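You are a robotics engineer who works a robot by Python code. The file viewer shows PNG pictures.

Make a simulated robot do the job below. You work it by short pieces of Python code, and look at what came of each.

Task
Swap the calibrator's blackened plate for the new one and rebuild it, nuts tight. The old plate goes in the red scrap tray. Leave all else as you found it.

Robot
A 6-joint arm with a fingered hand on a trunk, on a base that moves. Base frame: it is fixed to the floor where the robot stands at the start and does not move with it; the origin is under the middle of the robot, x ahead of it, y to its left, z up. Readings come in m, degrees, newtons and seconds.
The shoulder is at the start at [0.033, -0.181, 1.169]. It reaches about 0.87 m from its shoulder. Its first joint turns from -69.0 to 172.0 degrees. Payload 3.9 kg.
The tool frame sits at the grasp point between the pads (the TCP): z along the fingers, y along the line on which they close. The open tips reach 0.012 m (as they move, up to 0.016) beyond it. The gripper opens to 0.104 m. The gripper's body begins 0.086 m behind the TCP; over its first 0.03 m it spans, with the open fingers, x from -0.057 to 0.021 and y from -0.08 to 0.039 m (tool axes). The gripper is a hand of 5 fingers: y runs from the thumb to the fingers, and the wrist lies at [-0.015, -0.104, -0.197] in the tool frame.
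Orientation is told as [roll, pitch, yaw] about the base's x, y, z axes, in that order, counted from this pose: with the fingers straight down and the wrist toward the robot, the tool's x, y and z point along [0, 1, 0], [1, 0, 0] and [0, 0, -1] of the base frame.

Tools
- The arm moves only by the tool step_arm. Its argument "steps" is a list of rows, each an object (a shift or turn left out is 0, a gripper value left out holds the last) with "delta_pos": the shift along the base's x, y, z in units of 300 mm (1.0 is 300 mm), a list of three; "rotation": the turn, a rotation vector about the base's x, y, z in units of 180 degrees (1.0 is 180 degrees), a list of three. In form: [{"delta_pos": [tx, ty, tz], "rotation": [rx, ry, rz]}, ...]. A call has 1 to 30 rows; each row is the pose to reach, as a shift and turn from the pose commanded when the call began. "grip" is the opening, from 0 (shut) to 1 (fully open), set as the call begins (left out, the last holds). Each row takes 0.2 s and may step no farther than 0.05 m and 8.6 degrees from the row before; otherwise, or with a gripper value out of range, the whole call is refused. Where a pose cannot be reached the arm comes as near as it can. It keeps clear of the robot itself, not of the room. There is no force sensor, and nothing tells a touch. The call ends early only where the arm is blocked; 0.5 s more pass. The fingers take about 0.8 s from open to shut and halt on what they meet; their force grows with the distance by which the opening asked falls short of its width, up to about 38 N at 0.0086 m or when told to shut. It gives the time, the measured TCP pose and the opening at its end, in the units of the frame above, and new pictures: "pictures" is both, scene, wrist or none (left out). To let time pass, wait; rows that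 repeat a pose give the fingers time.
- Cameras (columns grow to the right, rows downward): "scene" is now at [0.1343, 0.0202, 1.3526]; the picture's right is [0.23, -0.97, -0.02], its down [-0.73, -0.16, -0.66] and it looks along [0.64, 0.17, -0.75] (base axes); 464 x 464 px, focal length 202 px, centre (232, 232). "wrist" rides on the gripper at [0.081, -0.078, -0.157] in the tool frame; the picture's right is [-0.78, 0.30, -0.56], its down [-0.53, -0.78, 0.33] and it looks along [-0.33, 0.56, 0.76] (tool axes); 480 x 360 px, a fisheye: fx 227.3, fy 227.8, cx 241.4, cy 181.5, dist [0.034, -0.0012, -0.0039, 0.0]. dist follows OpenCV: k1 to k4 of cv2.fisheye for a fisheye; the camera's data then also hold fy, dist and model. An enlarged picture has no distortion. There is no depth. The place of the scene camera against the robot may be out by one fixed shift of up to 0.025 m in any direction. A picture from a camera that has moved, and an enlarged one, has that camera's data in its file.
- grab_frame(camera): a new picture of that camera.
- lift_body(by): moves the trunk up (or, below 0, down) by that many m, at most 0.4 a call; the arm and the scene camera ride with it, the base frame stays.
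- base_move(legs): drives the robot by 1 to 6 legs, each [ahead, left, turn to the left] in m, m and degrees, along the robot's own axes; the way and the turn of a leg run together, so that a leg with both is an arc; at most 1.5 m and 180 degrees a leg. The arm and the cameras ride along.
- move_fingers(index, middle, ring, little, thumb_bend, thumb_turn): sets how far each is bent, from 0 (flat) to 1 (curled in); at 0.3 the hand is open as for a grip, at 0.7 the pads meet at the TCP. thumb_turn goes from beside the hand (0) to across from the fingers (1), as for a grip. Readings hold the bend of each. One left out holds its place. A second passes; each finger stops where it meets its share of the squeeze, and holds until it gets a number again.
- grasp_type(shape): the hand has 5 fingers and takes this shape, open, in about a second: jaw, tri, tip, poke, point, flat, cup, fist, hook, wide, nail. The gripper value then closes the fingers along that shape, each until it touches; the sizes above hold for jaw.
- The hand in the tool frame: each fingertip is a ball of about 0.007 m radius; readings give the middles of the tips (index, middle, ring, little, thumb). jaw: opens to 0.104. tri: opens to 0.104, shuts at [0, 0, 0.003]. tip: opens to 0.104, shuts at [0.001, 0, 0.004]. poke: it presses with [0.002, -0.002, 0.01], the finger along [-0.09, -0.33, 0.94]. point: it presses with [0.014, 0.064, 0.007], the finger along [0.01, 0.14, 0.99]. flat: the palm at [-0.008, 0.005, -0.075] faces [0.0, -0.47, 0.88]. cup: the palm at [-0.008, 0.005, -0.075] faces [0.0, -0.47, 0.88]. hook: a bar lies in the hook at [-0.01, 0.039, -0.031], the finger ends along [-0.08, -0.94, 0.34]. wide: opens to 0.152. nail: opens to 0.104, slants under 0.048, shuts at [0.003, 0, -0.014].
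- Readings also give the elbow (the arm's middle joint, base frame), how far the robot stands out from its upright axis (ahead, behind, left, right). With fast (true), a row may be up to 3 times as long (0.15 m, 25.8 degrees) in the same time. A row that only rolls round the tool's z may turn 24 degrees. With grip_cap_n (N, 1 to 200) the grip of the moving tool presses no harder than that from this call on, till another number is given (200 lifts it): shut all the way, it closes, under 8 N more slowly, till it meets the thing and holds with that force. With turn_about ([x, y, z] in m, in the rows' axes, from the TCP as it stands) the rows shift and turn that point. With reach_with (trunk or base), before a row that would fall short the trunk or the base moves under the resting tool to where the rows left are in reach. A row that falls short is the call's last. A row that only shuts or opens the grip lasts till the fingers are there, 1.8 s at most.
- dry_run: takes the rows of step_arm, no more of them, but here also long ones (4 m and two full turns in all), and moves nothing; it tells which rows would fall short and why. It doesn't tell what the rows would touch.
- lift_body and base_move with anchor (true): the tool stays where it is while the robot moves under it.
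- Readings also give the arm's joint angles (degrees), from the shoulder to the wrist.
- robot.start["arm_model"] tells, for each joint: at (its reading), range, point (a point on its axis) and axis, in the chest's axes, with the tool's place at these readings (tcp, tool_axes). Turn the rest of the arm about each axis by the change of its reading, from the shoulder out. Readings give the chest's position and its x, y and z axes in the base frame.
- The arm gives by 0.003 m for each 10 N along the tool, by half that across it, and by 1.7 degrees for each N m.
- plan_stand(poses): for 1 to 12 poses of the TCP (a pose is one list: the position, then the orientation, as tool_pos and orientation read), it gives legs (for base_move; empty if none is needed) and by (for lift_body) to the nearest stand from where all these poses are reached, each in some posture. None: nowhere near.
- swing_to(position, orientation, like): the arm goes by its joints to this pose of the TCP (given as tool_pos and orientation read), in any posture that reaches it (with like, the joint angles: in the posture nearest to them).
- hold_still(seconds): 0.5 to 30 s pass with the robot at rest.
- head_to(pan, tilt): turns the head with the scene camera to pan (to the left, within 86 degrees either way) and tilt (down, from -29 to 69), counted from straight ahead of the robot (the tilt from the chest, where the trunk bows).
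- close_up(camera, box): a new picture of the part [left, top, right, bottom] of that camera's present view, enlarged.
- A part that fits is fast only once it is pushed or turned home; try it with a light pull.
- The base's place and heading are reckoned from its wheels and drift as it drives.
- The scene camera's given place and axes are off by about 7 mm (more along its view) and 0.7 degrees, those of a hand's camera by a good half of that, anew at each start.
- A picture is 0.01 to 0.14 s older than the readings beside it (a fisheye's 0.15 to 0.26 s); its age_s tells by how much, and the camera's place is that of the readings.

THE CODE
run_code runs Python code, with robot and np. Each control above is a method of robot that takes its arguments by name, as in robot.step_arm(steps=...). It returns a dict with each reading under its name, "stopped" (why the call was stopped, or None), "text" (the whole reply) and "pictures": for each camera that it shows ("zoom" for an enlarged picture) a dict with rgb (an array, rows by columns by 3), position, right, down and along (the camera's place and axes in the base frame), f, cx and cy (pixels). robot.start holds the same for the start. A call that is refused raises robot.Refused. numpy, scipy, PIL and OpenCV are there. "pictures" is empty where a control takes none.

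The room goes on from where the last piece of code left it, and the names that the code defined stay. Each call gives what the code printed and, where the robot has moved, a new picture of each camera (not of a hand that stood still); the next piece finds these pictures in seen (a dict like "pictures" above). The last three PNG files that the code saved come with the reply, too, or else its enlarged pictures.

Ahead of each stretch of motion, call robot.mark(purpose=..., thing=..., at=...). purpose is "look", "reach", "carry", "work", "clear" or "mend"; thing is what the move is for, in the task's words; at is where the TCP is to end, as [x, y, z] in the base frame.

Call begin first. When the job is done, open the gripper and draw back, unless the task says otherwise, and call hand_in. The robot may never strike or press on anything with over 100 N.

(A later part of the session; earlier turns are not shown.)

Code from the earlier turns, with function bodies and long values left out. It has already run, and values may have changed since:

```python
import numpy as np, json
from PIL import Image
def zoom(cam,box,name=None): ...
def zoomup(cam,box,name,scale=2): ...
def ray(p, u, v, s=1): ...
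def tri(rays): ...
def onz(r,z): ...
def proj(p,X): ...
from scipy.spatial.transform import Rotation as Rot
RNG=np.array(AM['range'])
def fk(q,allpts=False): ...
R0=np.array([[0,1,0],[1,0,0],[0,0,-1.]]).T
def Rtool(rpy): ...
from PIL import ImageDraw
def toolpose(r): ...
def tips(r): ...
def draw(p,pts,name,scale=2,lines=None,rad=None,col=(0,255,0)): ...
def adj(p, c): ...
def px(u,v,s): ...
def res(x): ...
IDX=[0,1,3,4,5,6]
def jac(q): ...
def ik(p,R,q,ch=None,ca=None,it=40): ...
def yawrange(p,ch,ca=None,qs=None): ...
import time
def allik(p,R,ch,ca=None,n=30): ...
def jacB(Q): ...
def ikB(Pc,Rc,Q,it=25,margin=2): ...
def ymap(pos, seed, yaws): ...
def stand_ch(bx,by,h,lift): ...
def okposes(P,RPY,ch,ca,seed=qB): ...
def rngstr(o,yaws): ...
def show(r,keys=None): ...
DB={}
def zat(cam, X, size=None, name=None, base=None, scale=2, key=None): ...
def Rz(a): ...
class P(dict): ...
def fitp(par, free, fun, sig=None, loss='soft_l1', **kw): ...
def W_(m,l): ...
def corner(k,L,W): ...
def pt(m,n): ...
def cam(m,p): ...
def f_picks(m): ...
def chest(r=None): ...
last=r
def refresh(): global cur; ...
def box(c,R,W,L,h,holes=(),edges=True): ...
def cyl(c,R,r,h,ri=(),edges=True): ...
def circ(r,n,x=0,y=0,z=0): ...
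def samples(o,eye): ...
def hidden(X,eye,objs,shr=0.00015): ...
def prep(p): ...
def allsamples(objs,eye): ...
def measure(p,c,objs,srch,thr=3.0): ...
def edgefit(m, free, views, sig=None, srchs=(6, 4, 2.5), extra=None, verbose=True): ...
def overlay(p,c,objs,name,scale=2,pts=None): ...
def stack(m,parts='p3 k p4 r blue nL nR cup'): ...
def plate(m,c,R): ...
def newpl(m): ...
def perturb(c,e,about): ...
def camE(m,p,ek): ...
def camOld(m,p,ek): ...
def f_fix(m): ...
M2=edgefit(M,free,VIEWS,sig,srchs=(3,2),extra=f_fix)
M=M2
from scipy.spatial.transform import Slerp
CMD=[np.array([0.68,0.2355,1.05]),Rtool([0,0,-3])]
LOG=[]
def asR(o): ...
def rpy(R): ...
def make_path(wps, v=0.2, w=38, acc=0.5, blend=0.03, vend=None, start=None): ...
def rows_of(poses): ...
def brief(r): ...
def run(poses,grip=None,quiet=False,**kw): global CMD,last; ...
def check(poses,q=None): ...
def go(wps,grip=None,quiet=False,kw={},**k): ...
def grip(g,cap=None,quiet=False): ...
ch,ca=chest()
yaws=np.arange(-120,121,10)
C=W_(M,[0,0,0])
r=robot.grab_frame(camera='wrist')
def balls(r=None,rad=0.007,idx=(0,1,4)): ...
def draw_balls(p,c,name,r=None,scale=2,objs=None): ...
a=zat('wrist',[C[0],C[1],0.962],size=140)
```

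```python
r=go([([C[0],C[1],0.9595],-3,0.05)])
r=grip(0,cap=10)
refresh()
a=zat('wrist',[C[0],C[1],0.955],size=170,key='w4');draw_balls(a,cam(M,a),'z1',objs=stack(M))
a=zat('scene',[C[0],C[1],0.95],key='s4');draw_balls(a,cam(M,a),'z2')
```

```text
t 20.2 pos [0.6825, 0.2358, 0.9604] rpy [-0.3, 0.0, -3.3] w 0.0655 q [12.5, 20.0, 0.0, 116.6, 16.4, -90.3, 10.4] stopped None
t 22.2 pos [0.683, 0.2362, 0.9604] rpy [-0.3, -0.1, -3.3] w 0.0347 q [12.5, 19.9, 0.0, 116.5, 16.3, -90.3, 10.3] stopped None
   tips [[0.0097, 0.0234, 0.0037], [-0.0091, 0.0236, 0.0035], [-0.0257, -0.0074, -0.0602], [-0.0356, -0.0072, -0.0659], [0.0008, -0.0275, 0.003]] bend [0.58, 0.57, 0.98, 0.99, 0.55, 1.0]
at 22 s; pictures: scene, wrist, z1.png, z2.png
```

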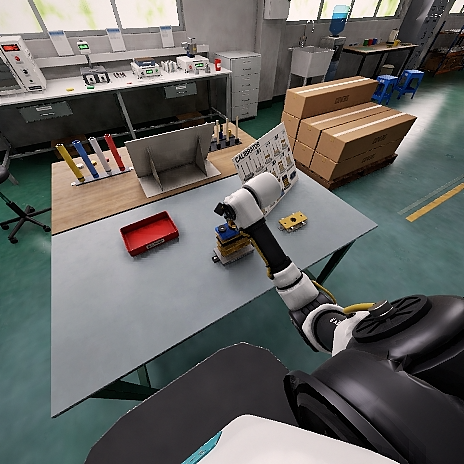

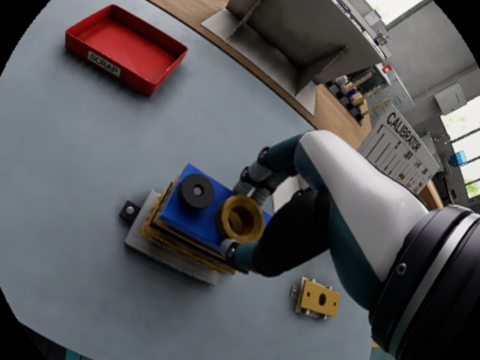

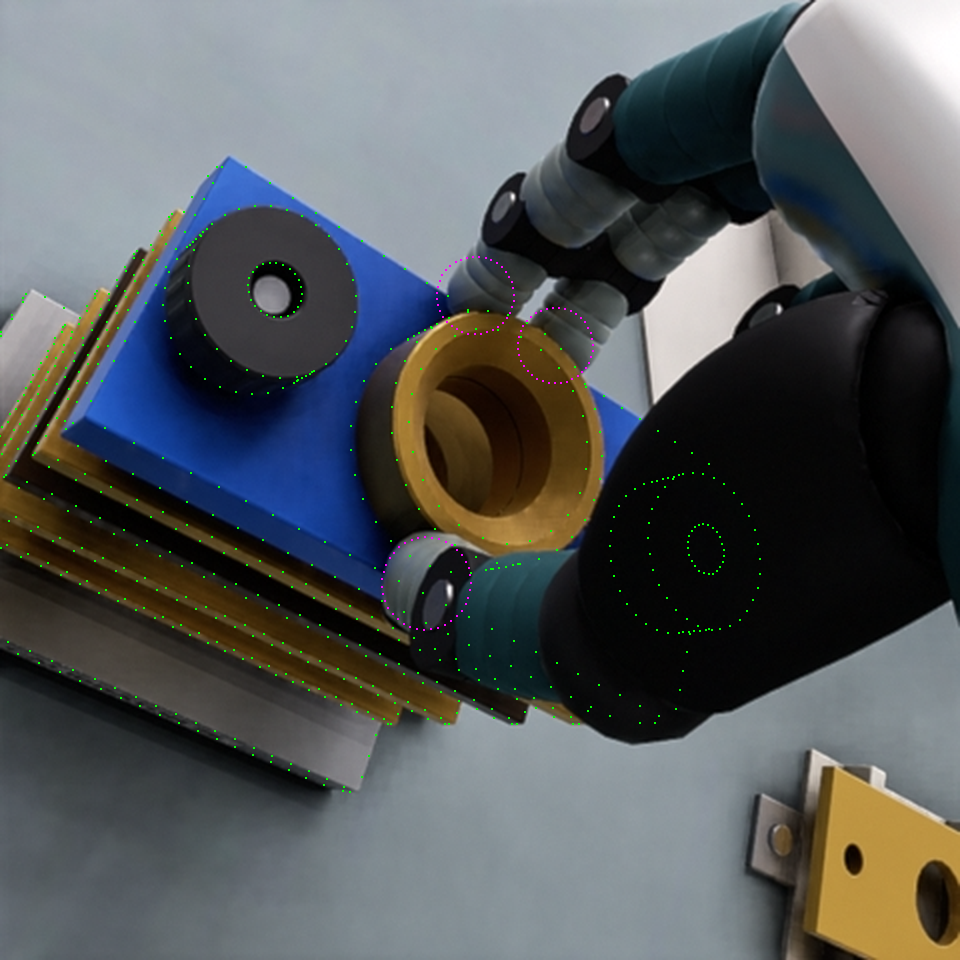

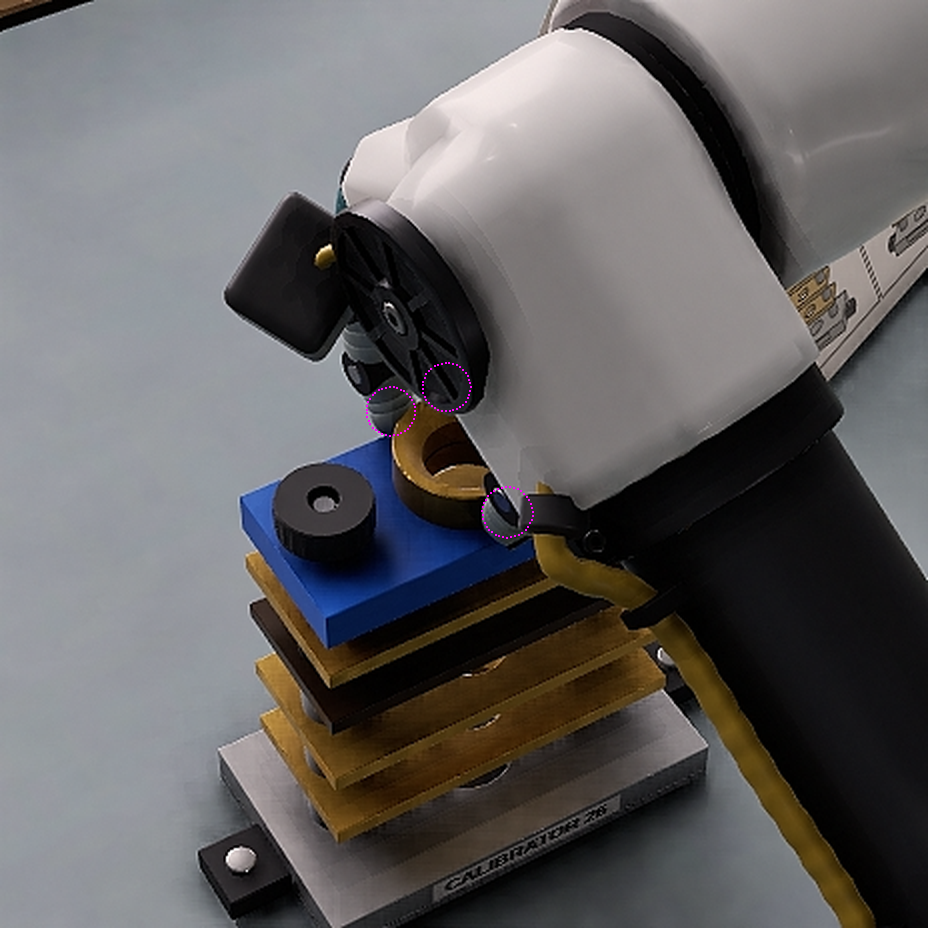

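```python
CUP_SPOT=np.array([0.655,0.39])
robot.mark(purpose='carry',thing='brass cup',at=[CUP_SPOT[0],CUP_SPOT[1],0.828])
r=go([([C[0],C[1],0.978],-3,0.04),([C[0],C[1],1.005],-3,0.1)]);print(r['fingertips'])
refresh()
a=zat('wrist',[C[0],C[1],0.97],size=170,key='w5');draw_balls(a,cam(M,a),'z1',objs=stack(M,'p3 k p4 r blue nL nR'))
a=zat('scene',[C[0],C[1],0.97],key='s5');draw_balls(a,cam(M,a),'z2')
```

```text
t 23.7 pos [0.6829, 0.2356, 1.0057] rpy [-0.3, -0.1, -3.3] w 0.0348 q [17.3, 21.3, 0.0, 119.8, 18.5, -98.0, 11.8] stopped None
[[0.0092, 0.0222, 0.0042], [-0.0091, 0.0236, 0.0035], [-0.0241, -0.0055, -0.0657], [-0.0364, -0.0055, -0.0699], [0.0008, -0.0275, 0.003]]
at 24 s; pictures: scene, wrist, z1.png, z2.png
```

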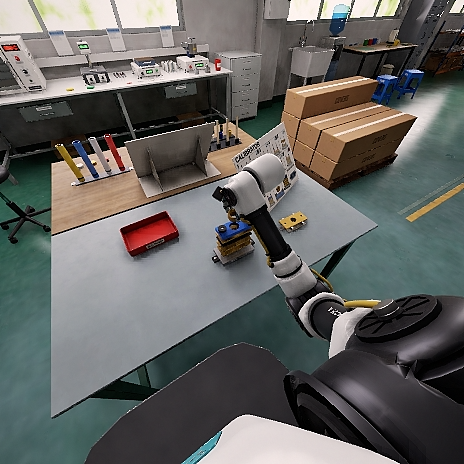

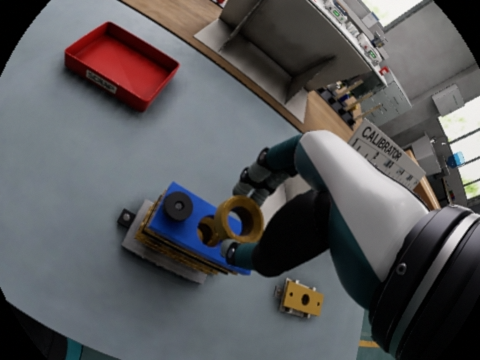

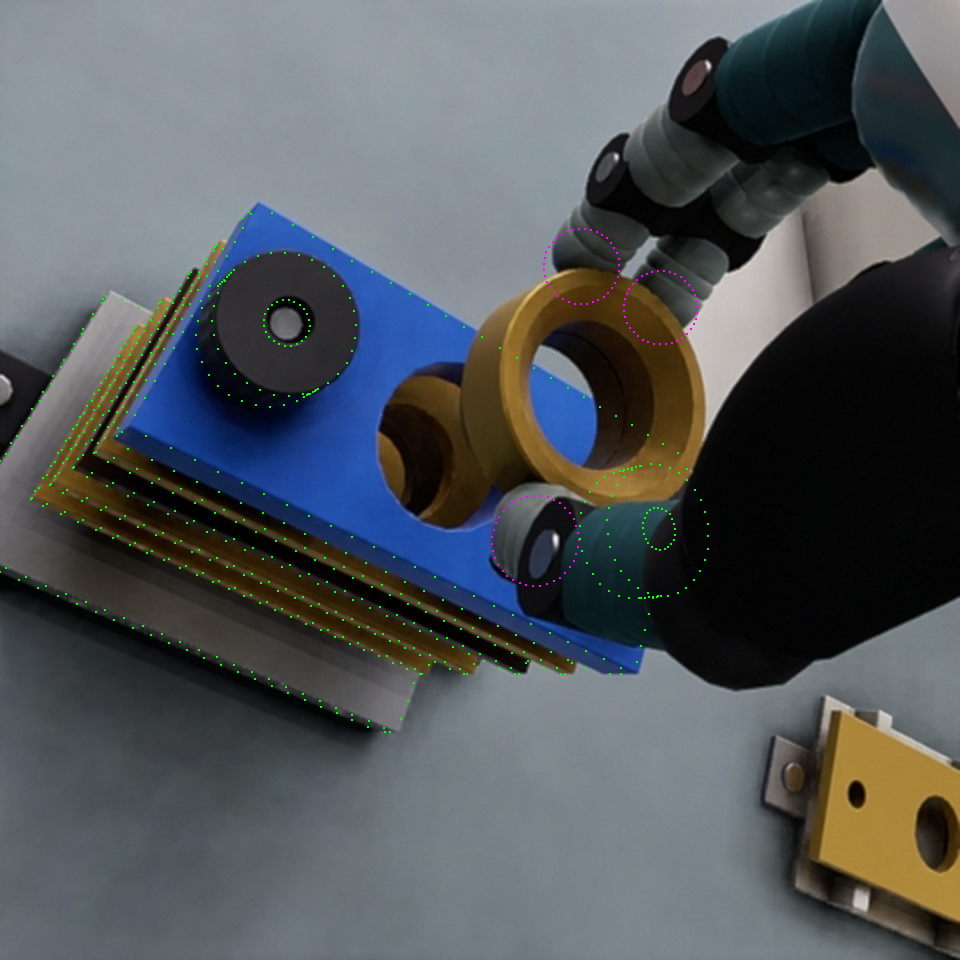

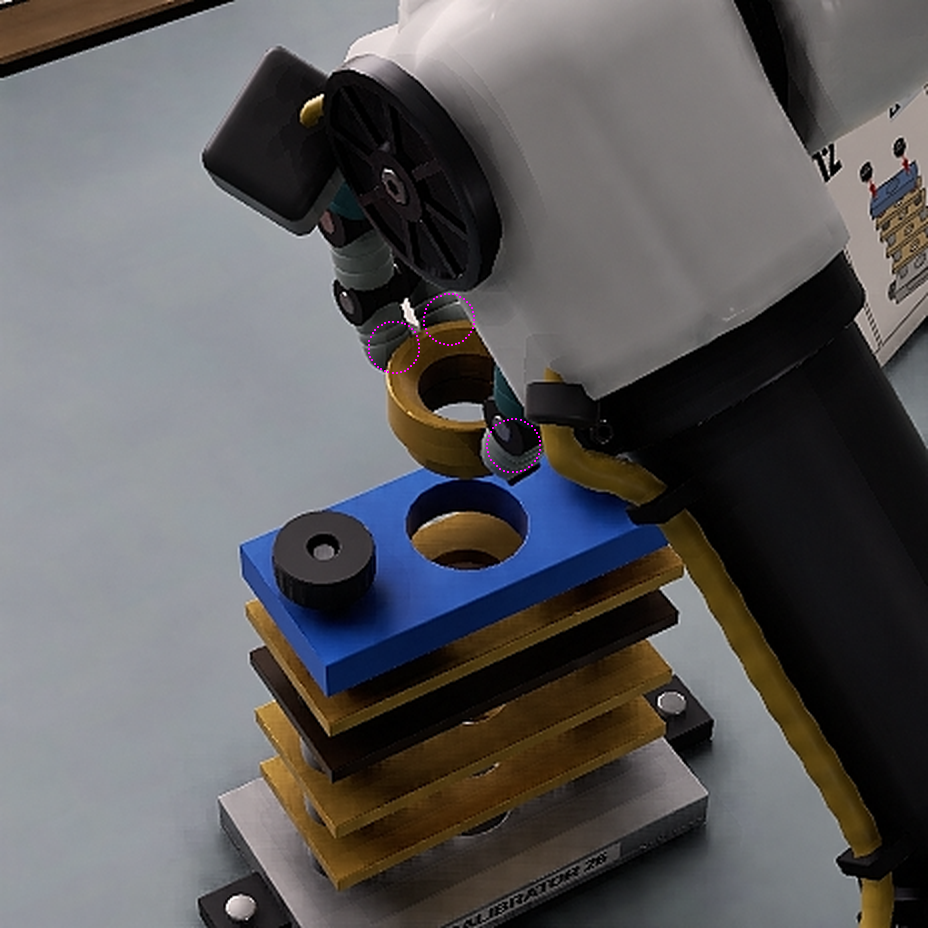

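```python
def TP(p): return p['tool'][0],Rtool(p['tool'][1])
FL=np.diag([1.,-1,-1])
def inhand(p,h):
    # h: place in the tool frame (3) and turn about the tool's axes (3); the object's x is the tool's y, its y the tool's x, its z up
    t,R=TP(p);return t+R@h[:3],R@Rot.from_rotvec(h[3:6]).as_matrix()@R0.T
def handcaps(r_tips,p):
    t,R=TP(p);T=np.array(r_tips);f=lambda x:t+R@np.array(x)
    th=T[4];o=[dict(k='cap',a=f(th),b=f(th+[0,-0.014,-0.018]),r=0.0105),dict(k='cap',a=f(th+[0,-0.014,-0.018]),b=f([0.0,-0.047,-0.055]),r=0.0115),
      dict(k='cap',a=f([0.001,-0.040,-0.068]),b=f([0.003,-0.022,-0.105]),r=0.021)]
    for i in (0,1): o.append(dict(k='cap',a=f(T[i]),b=f(T[i]+[0,0.022,-0.025]),r=0.008))
    return o
def cupobjs(m,c,R): return [cyl(c,R,m.rc,0.0142,(m.rci,)),cyl(c-R[:,2]*0.0142,R,m.rsp,m.hsp)]
M.update(rsp=0.0165,hsp=0.012,h=np.array([0.0003,-0.0011,-0.001,0,0,0]))
DB['s5']['mask']=[[(480,300),(485,480),(560,480),(560,300)]]
tp5=last['fingertips']
V=[(DB[k],(lambda m,k=k:(cam(m,DB[k]),cupobjs(m,*inhand(DB[k],m.h))+(handcaps(tp5,DB[k]) if k[0]=='w' else [])))) for k in('w5','s5')]
m=edgefit(M,['h'],V,{'h':(M.h,np.r_[[0.003]*3,0.2,0.2,0.001])},srchs=(10,6,3))
m=edgefit(m,['h','rsp','hsp'],V,{'h':(M.h,np.r_[[0.003]*3,0.2,0.2,0.001])},srchs=(4,3));print(m.h[:3],np.degrees(m.h[3:]),m.rsp,m.hsp)
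for (p,f),n in zip(V,('z1','z2')): overlay(p,*f(m),n)
```

```text
edges [60, 56] median px 0.50
edges [57, 56] median px 0.42
[-0.0029  0.0028  0.0038] [-0.1451  1.6939  0.    ] 0.016574169562125658 0.009889472739585117
at 24 s; pictures: z1.png, z2.png
```

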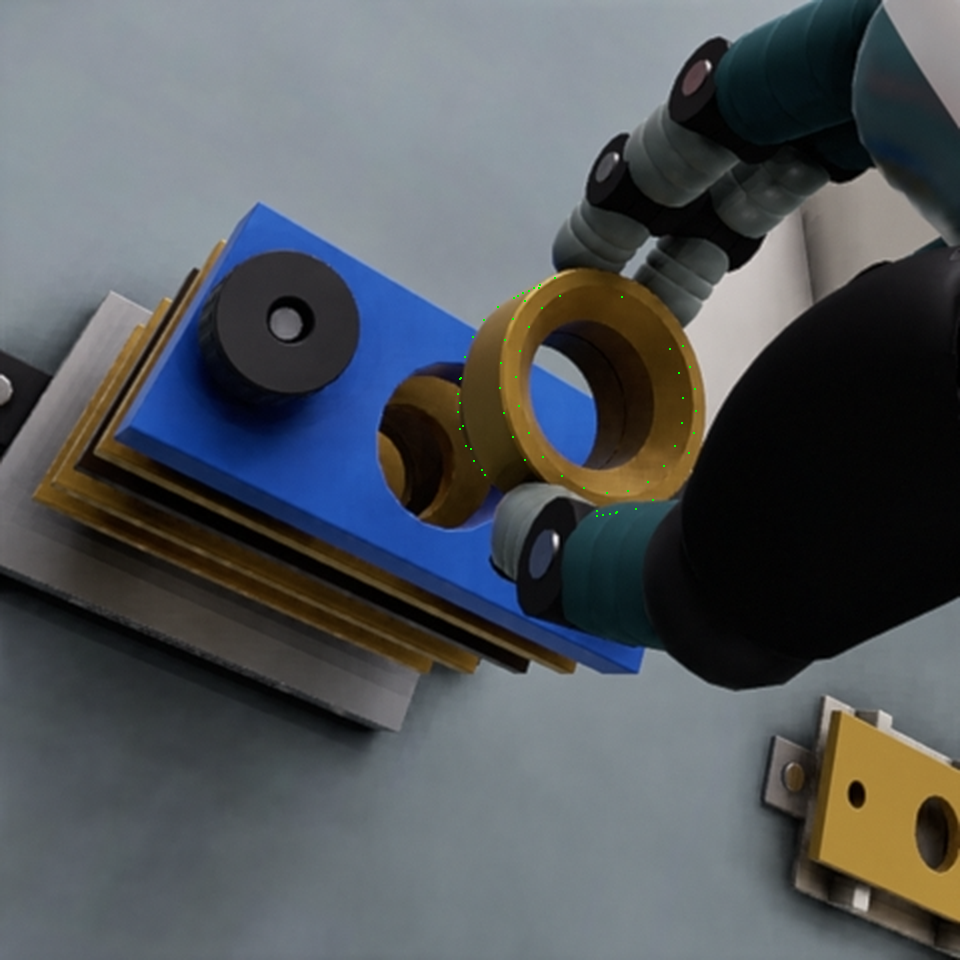

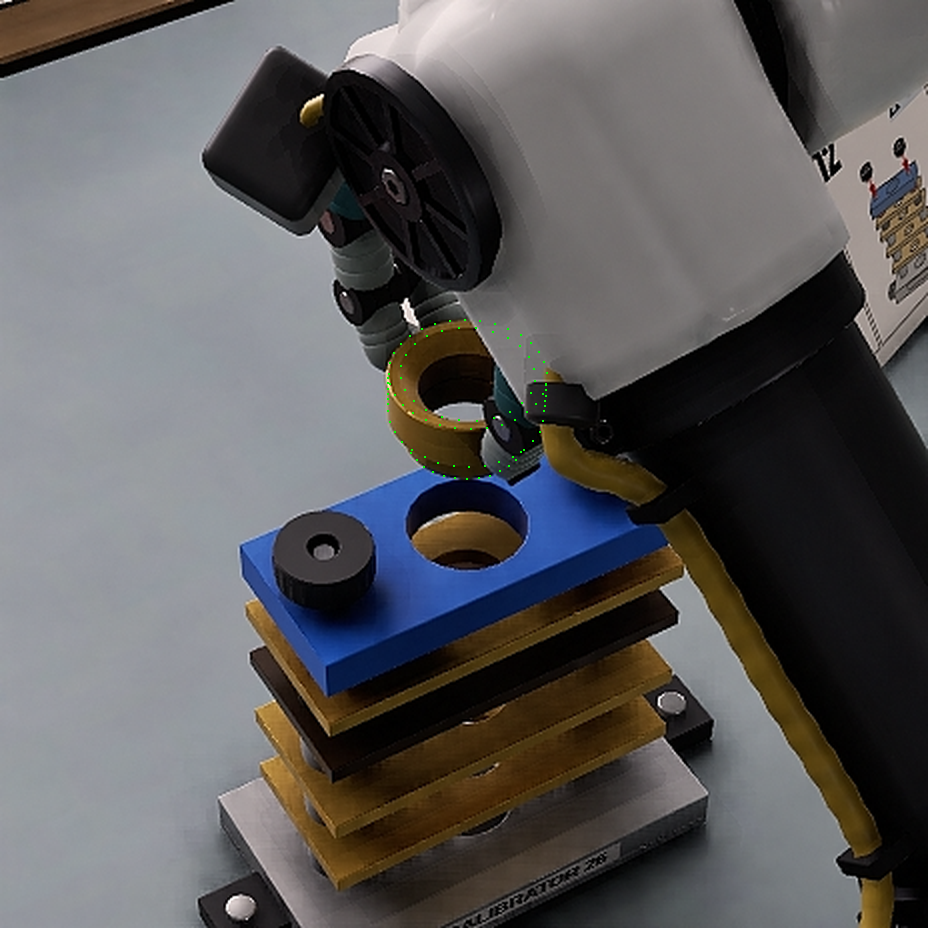

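```python
S=CUP_SPOT
r=go([([0.668,0.355,1.0],15),([S[0],S[1],0.90],25),([S[0],S[1],0.84],25),([S[0],S[1],0.8245],25,0.03)],blend=[0.05,0.03,0.005]);print(r['fingertips'])
refresh()
a=zat('wrist',[S[0],S[1],0.82],size=170,key='w6');draw_balls(a,cam(M,a),'z1')
a=zat('scene',[S[0],S[1],0.82],key='s6');draw_balls(a,cam(M,a),'z2')
```

```text
time: 25.4
tool_pos: [0.6582, 0.3829, 0.917]
orientation: [-0.2, 0.2, 23.0]
gripper_width: 0.0348
shape: tri
bend: [0.58, 0.58, 1.0, 1.0, 0.55, 1.0]
fingertips: [[0.0092, 0.0222, 0.0042], [-0.0091, 0.0236, 0.0035], [-0.0241, -0.0055, -0.0657], [-0.0364, -0.0055, -0.0699], [0.0008, -0.0275, 0.003]]
joint angles: [9.4, -6.5, 0.0, 118.3, 8.1, -93.0, -22.1]
elbow: [0.303, 0.4099, 0.9711]
out of reach, approached as far as the arm can: row 7 (row 7: the arm would meet the robot's body; short by 0.027 m and 2.0 degrees)
joints allow a turn about the tool's z of: [0.0, -60.0]
trunk travel left (down, up): [-0.395, 0.062]
robot x, y, heading: [0.2118, 0.5516, -0.8]
stands out: [0.511, 0.307, 0.284, 0.284]
chest position: [0.1857, 0.5512, 1.2926]
chest axes: [[0.9998, -0.0161, -0.0117], [0.0161, 0.9999, 0.0019], [0.0116, -0.0021, 0.9999]]
head pan, tilt: [-32.0, 48.0]
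Traceback (most recent call last):
  File "code27", line 3, in <module>
    r=go([([0.668,0.355,1.0],15),([S[0],S[1],0.90],25),([S[0],S[1],0.84],25),([S[0],S[1],0.8245],25,0.03)],blend=[0.05,0.03,0.005]);print(r['fingertips'])
  File "code21", line 60, in go
    return run(poses,grip,quiet,**kw)
  File "code21", line 45, in run
    print(r['text']);CMD=[np.array(r['tool_pos']),Rtool(r['orientation'])];raise RuntimeError('stopped')
                                                                           ^^^^^^^^^^^^^^^^^^^^^^^^^^^^^
RuntimeError: stopped
at 25 s; pictures: scene, wrist
```

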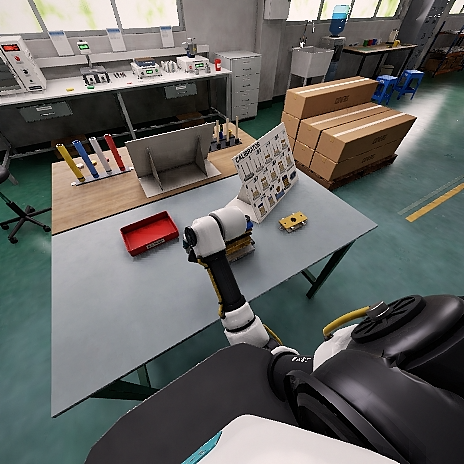

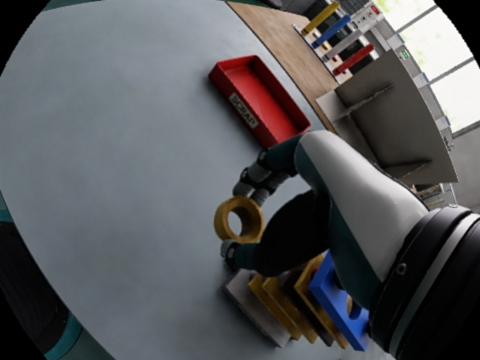

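```python
def dry(poses):
    txt=''
    if len(poses)>30:
        idx=np.unique(np.round(np.linspace(0,len(poses)-1,30)).astype(int));poses=[poses[i] for i in idx]
    r=robot.dry_run(steps=rows_of(poses));return r['text'].split('\n')[0]
def dryw(wps): return dry([(np.array(p,float),asR(o)) for p,o in wps])
t=time.time()
for x,y,yw in [(0.655,0.39,45),(0.655,0.39,60),(0.69,0.39,30),(0.69,0.39,45),(0.69,0.385,60),(0.73,0.39,30),(0.73,0.39,45),(0.60,0.36,45),(0.60,0.36,60),(0.60,0.34,30),(0.59,0.33,45),(0.58,0.30,20)]:
    print(x,y,yw,dryw([([x,y,0.90],yw),([x,y,0.86],yw),([x,y,0.812],yw)])[:150])
print(time.time()-t)
```

```text
0.655 0.39 45 every row is in reach
0.655 0.39 60 every row is in reach
0.69 0.39 30 every row is in reach
0.69 0.39 45 every row is in reach
0.69 0.385 60 every row is in reach
0.73 0.39 30 every row is in reach
0.73 0.39 45 every row is in reach
0.6 0.36 45 every row is in reach
0.6 0.36 60 every row is in reach
0.6 0.34 30 every row is in reach
0.59 0.33 45 every row is in reach
0.58 0.3 20 would fall short: row 1 (row 1: the arm would meet the robot's body; short by 0.115 m and 3.0 degrees; another posture of the arm reaches the last pos
1.5842745304107666
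at 25 s; pictures: scene, wrist
```

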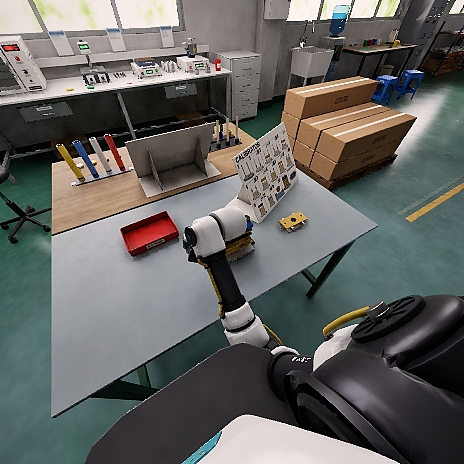

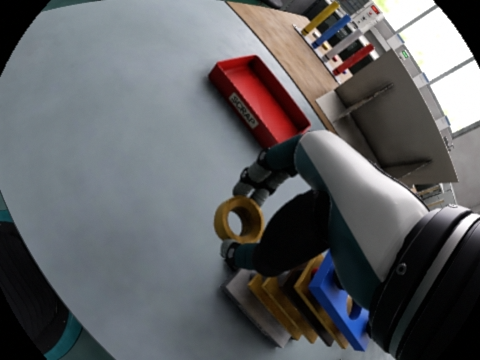

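```python
def armcaps(q,ch,ca):
    p,R,pts=fk(q,True);p=ca@p+ch;R=ca@R;pts=pts@ca.T+ch
    _,_,J=jac(q);A=(ca@J[3:]).T
    a6=A[4];W5=pts[5]-0.0617*a6;f=lambda x:p+R@np.array(x)
    return {'upper':(pts[1],pts[3],0.06),'fore':(pts[3],pts[4],0.05),'fore2':(pts[4],W5,0.042),'wrist':(W5-0.01*a6,pts[5]+0.01*a6,0.048),'flange':(pts[5],pts[5]+0.085*A[5],0.042),
      'palm':(f([-0.017,-0.04,-0.11]),f([-0.017,0.01,-0.085]),0.041),'cam':(f([0.083,-0.082,-0.163]),f([0.05,-0.09,-0.17]),0.03)}
def obstacles():
    return {'stack':(W_(M,[0,0,0.081]),Rz(M.yaw),np.array([0.027,0.062,0.081])),'table':(np.array([0.82,0.24,0.78]),Rz(-2),np.array([0.345,0.64,0.0214])),
      'card':(np.array([0.755,0.066,0.8])+Rz(17.9)@np.array([0.07,-0.21,0.14]),Rz(17.9),np.array([0.07,0.21,0.14]))}
def clear(q,ch=None,ca=None):
    if ch is None: ch,ca=chest()
    out={}
    for n,(a,b,r) in armcaps(q,ch,ca).items():
        X=a+(b-a)*np.linspace(0,1,12)[:,None]
        for k,(c,R,h) in obstacles().items():
            d=np.linalg.norm(np.maximum(np.abs((X-c)@R)-h,0),axis=1).min()-r
            if k not in out or d<out[k][0]: out[k]=(round(float(d),3),n)
    return out
def check(poses,q=None):
    ch,ca=chest();q=np.array(last['joint angles'] if q is None else q);worst=99;mx=0;cl={}
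    for p,R in poses:
        q2,e=ik(p,R,q,ch,ca,it=25)
        if e>1e-3: print('unreachable',p.round(3),rpy(R).round(0),q2.round(0));return False
        mg=np.minimum(q2-RNG[:,0],RNG[:,1]-q2)[IDX].min();worst=min(worst,mg);mx=max(mx,np.abs(q2-q).max());q=q2
        for k,v in clear(q,ch,ca).items():
            if k not in cl or v[0]<cl[k][0]: cl[k]=v
    return dict(margin=round(float(worst),1),maxstep=round(float(mx),1),n=len(poses),q=q.round(0).tolist(),**cl)
def go(wps,grip=None,quiet=False,kw={},minclear=0.008,**k):
    poses=make_path(wps,**k);c=check(poses)
    if not c: raise RuntimeError('not reachable')
    if min(c[k][0] for k in('stack','table','card'))<minclear: raise RuntimeError('too near %s'%c)
    d=dry(poses)
    if 'every row' not in d: raise RuntimeError(d)
    return run(poses,grip,quiet,**kw)
print('now',clear(np.array(last['joint angles'])))
for x,y,yw in [(0.655,0.39,40),(0.66,0.41,40),(0.69,0.40,30),(0.69,0.42,35),(0.72,0.42,30),(0.62,0.38,45),(0.60,0.35,40)]:
    w=[([x,y,0.90],yw),([x,y,0.812],yw)]
    print(x,y,yw,dryw(w)[:60],check(make_path(w)))
```

```text
now {'stack': (0.045, 'palm'), 'table': (0.163, 'palm'), 'card': (0.271, 'wrist')}
0.655 0.39 40 every row is in reach {'margin': 17.9, 'maxstep': 6.0, 'n': 7, 'q': [6.0, -0.0, 0.0, 103.0, 24.0, -80.0, -39.0], 'stack': (0.016, 'flange'), 'table': (0.055, 'palm'), 'card': (0.242, 'wrist')}
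0.66 0.41 40 would fall short: row 2 (row 2: the arm would meet the robot {'margin': 17.4, 'maxstep': 6.1, 'n': 7, 'q': [7.0, -4.0, 0.0, 102.0, 20.0, -80.0, -40.0], 'stack': (0.028, 'flange'), 'table': (0.055, 'palm'), 'card': (0.256, 'wrist')}
0.69 0.4 30 every row is in reach {'margin': 17.2, 'maxstep': 6.9, 'n': 5, 'q': [10.0, -5.0, 0.0, 97.0, 14.0, -74.0, -31.0], 'stack': (0.016, 'flange'), 'table': (0.055, 'palm'), 'card': (0.25, 'wrist')}
0.69 0.42 35 every row is in reach {'margin': 15.1, 'maxstep': 6.4, 'n': 6, 'q': [11.0, -7.0, 0.0, 96.0, 15.0, -76.0, -36.0], 'stack': (0.026, 'wrist'), 'table': (0.055, 'palm'), 'card': (0.258, 'wrist')}
0.72 0.42 30 every row is in reach {'margin': 14.4, 'maxstep': 8.5, 'n': 6, 'q': [15.0, -7.0, 0.0, 90.0, 12.0, -72.0, -32.0], 'stack': (0.019, 'wrist'), 'table': (0.055, 'palm'), 'card': (0.254, 'wrist')}
0.62 0.38 45 every row is in reach {'margin': 18.3, 'maxstep': 7.3, 'n': 7, 'q': [1.0, 4.0, 0.0, 109.0, 29.0, -82.0, -42.0], 'stack': (0.028, 'palm'), 'table': (0.055, 'palm'), 'card': (0.245, 'wrist')}
0.6 0.35 40 every row is in reach {'margin': 19.0, 'maxstep': 9.9, 'n': 7, 'q': [-4.0, 10.0, 0.0, 113.0, 32.0, -78.0, -36.0], 'stack': (0.02, 'palm'), 'table': (0.055, 'palm'), 'card': (0.248, 'wrist')}
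at 25 s; pictures: scene, wrist
```

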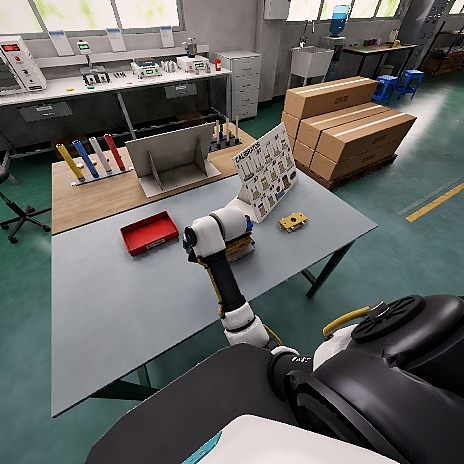

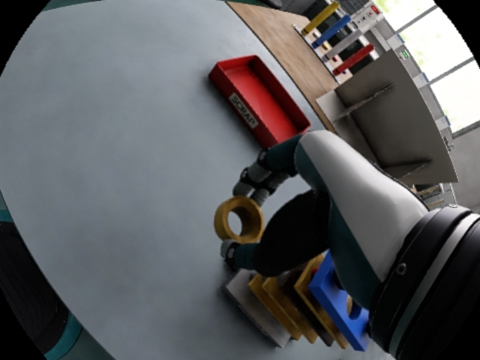

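```python
refresh()
a=zat('wrist',[C[0],C[1]+0.03,0.88],size=150,key='w6');overlay(a,cam(M,a),stack(M,'p3 k p4 r blue nL nR'),'z3')
CUP_SPOT=S=np.array([0.685,0.415]);CUP_YAW=37
robot.mark(purpose='carry',thing='brass cup',at=[S[0],S[1],0.8245])
r=go([([S[0],S[1],0.875],CUP_YAW),([S[0],S[1],0.84],CUP_YAW),([S[0],S[1],0.8245],CUP_YAW,0.03)],blend=[0.02,0.005]);print(r['fingertips'])
refresh()
a=zat('wrist',[S[0],S[1],0.82],size=170,key='w7');draw_balls(a,cam(M,a),'z1')
a=zat('scene',[S[0],S[1],0.82],key='s7');draw_balls(a,cam(M,a),'z2')
```

```text
t 27.4 pos [0.6841, 0.4139, 0.8242] rpy [0.4, 0.0, 36.9] w 0.0348 q [10.3, -5.9, 0.0, 99.7, 16.7, -79.9, -36.9] stopped None
[[0.0092, 0.0222, 0.0042], [-0.0091, 0.0236, 0.0035], [-0.0241, -0.0055, -0.0657], [-0.0364, -0.0055, -0.0699], [0.0008, -0.0275, 0.003]]
at 27 s; pictures: scene, wrist, z3.png, z1.png, z2.png
```

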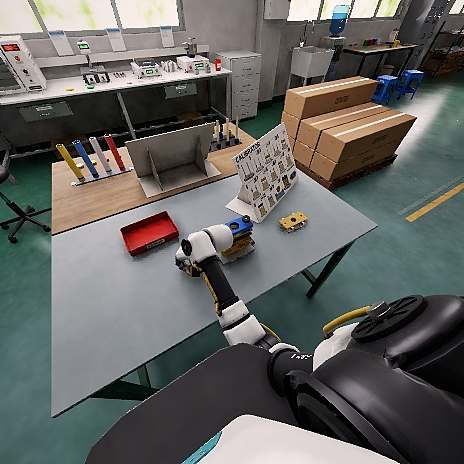

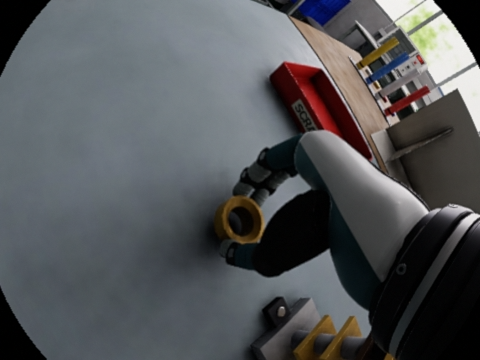

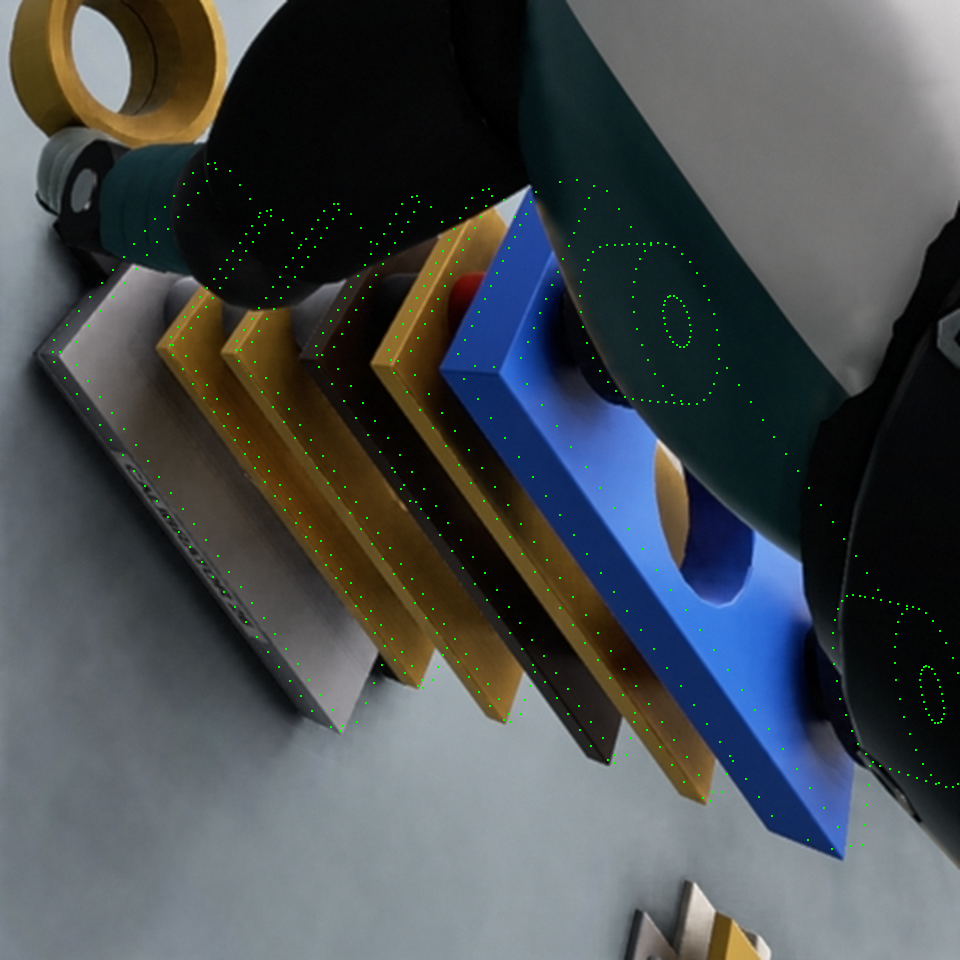

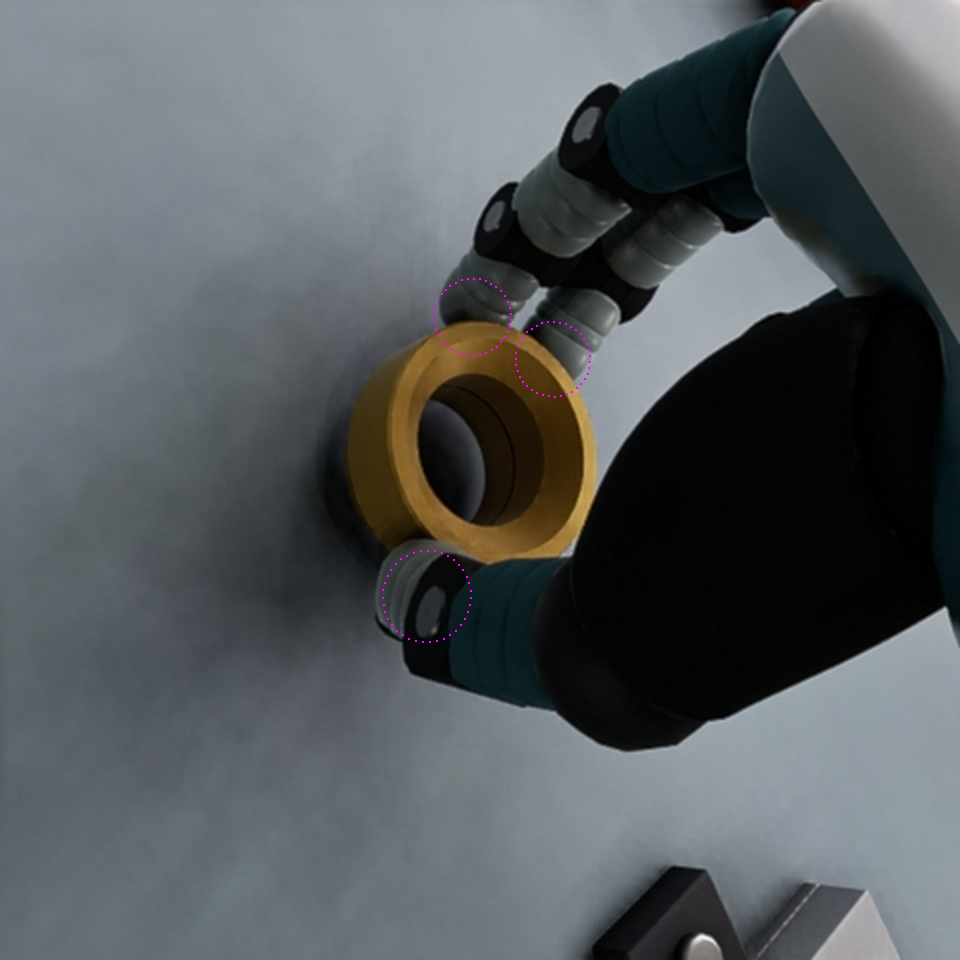

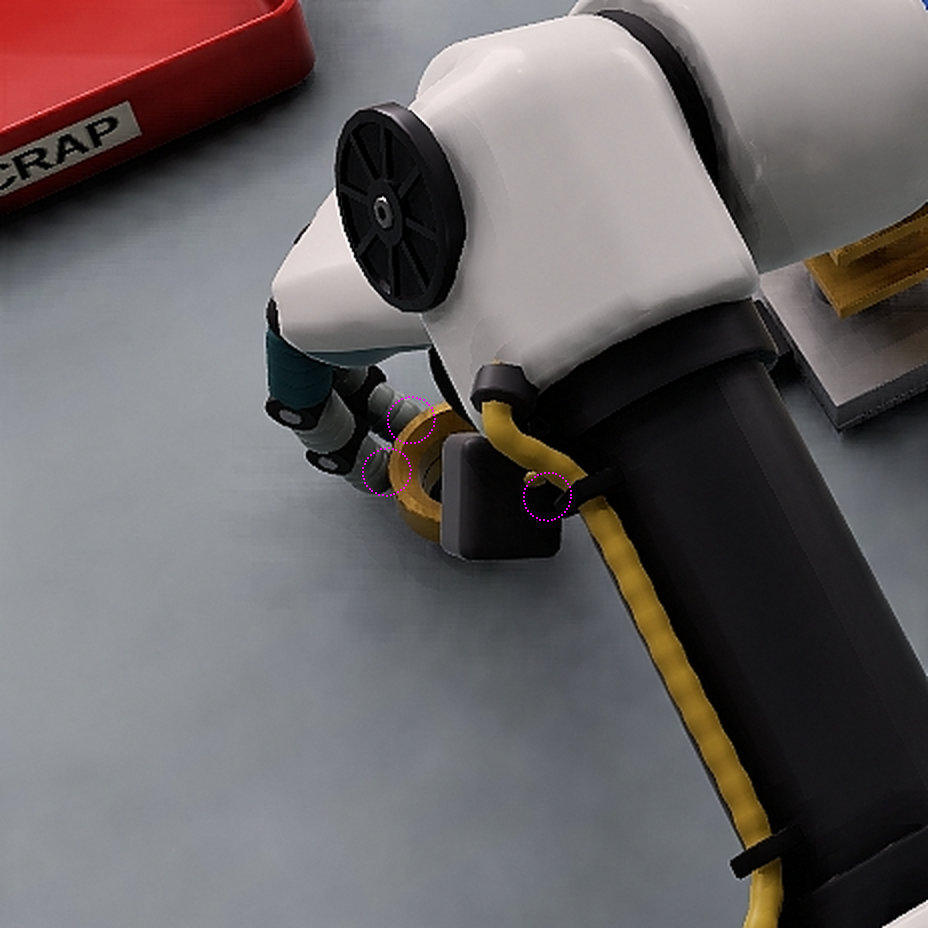

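```python
a=zat('wrist',[C[0],C[1]+0.05,0.84],size=120,key='w7s')
robot.mark(purpose='clear',thing='brass cup',at=[S[0],S[1],0.87])
r=grip(0.6)
refresh()
a=zat('wrist',[S[0],S[1],0.82],size=170,key='w8')
m=P(M);m['c']=np.array([S[0]-0.001,S[1]-0.001,0.8256])
overlay(a,cam(M,a),cupobjs(m,m.c,np.eye(3))+handcaps(last['fingertips'],a),'z1')
Image.fromarray(np.abs(DB['w8']['rgb'].astype(int)-DB['w7']['rgb']).clip(0,85).astype(np.uint8)*3).resize((960,960)).save('z2.png')
a=DB['w7s'];overlay(a,cam(M,a),stack(M,'p3 k p4 r blue nL nR'),'z3')
```

```text
t 28.9 pos [0.6841, 0.4154, 0.8259] rpy [0.4, -0.1, 36.9] w 0.0637 q [10.3, -5.9, 0.0, 99.8, 16.7, -79.9, -36.9] stopped None
   tips [[0.0091, 0.0373, 0.0038], [-0.0094, 0.038, 0.0047], [-0.0239, -0.0071, -0.0553], [-0.0362, -0.0081, -0.0621], [0.0001, -0.0388, 0.0032]] bend [0.46, 0.46, 0.95, 0.97, 0.46, 0.99]
at 29 s; pictures: scene, wrist, z1.png, z2.png, z3.png
```

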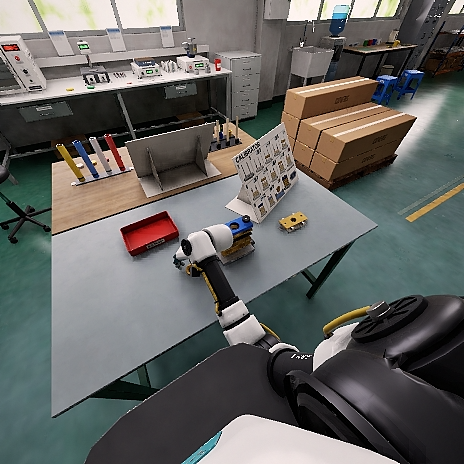

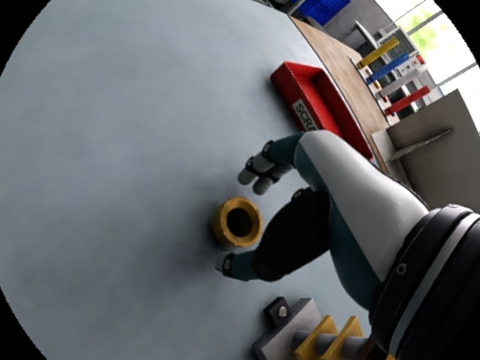

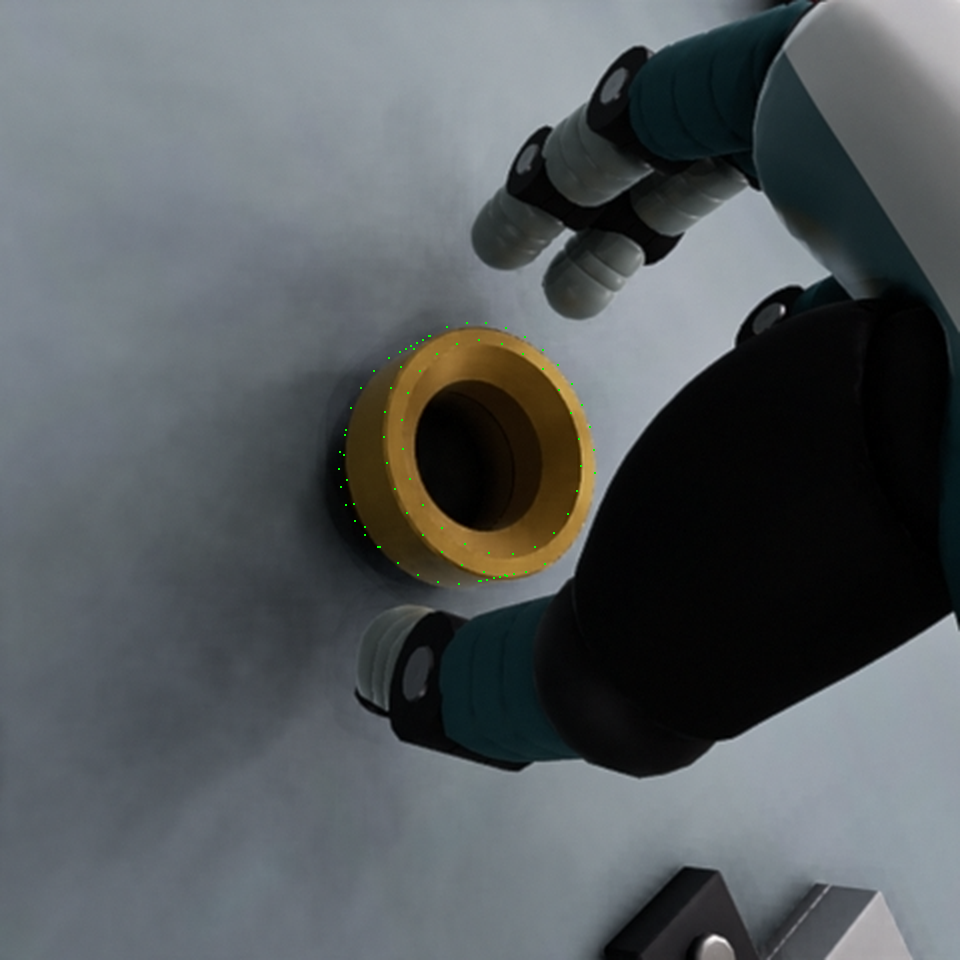

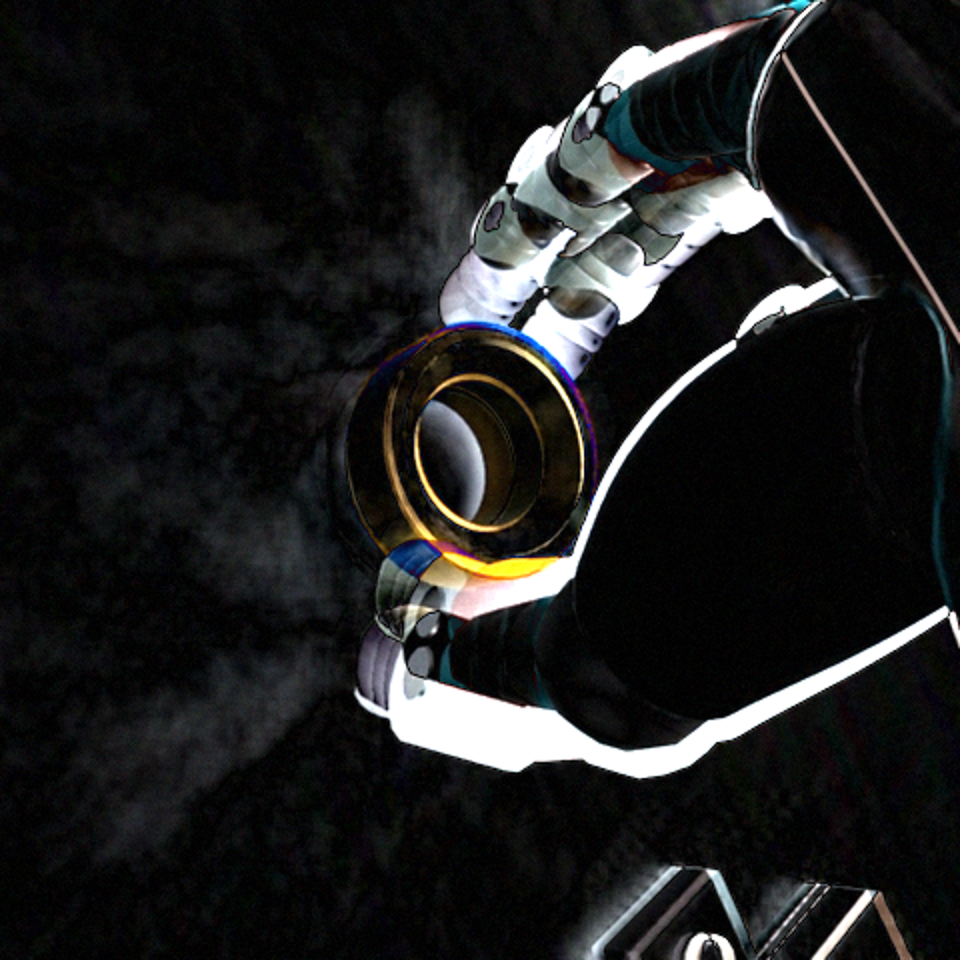

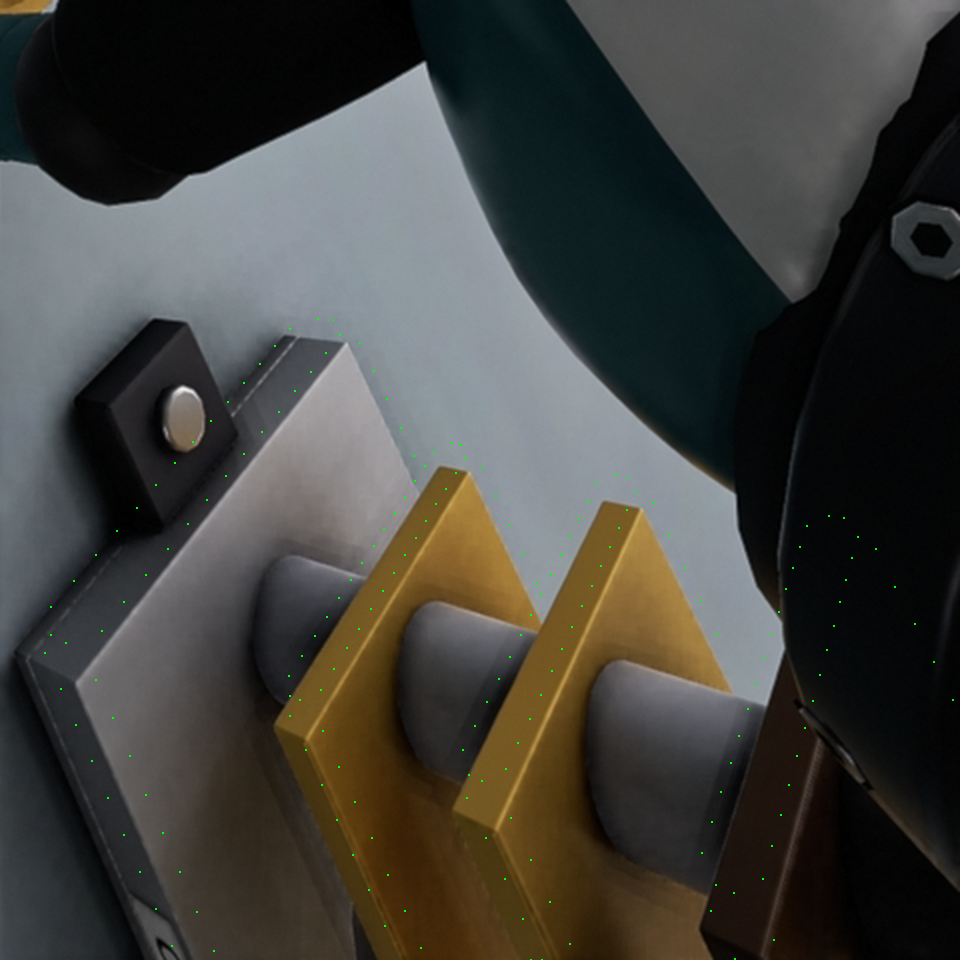

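```python
NL=W_(M,[0,M.d/2,M.zn]);NR=W_(M,[0,-M.d/2,M.zn]);print(NL,NR)
pre=[([S[0],S[1],0.88],37),([0.68,0.38,0.99],25),([NL[0],NL[1],1.0],0)]
for N in (NL,NR):
  for z in (0.9615,0.975,0.995):
    for ys in ([0,-20,-40,-60,-70,-80,-90,-100],[0,20,40,60,70,80,90,100]):
        d=dryw(pre+[([N[0],N[1],z],y) for y in ys])
        print(N[1].round(3),z,ys[-1],d[:130])
```

```text
[0.6854 0.2809 0.9633] [0.6805 0.1879 0.9633]
0.281 0.9615 -100 every row is in reach
0.281 0.9615 100 would fall short: row 11 (row 11: joint 5 at its end (1 is at the shoulder); short by 0.002 m and 11.0 degrees; another posture of
0.281 0.975 -100 every row is in reach
0.281 0.975 100 would fall short: row 11 (row 11: joint 5 at its end (1 is at the shoulder); short by 0.002 m and 12.0 degrees; the last pose is i
0.281 0.995 -100 would fall short: row 11 (row 11: joint 5 at its end (1 is at the shoulder); short by 0.001 m and 5.0 degrees; the last pose is in
0.281 0.995 100 would fall short: row 10, 11 (row 10: joint 5 at its end (1 is at the shoulder); short by 0.001 m and 5.0 degrees; the last pose i
0.188 0.9615 -100 every row is in reach
0.188 0.9615 100 would fall short: row 11 (row 11: joint 5 at its end (1 is at the shoulder); short by 0.001 m and 9.0 degrees; another posture of 
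0.188 0.975 -100 every row is in reach
0.188 0.975 100 would fall short: row 11 (row 11: joint 5 at its end (1 is at the shoulder); short by 0.002 m and 11.0 degrees; the last pose is i
0.188 0.995 -100 would fall short: row 11 (row 11: joint 5 at its end (1 is at the shoulder); short by 0.002 m and 7.0 degrees; the last pose is in
0.188 0.995 100 would fall short: row 10, 11 (row 10: joint 5 at its end (1 is at the shoulder); short by 0.002 m and 3.0 degrees; another posture
at 29 s; pictures: scene, wrist
```

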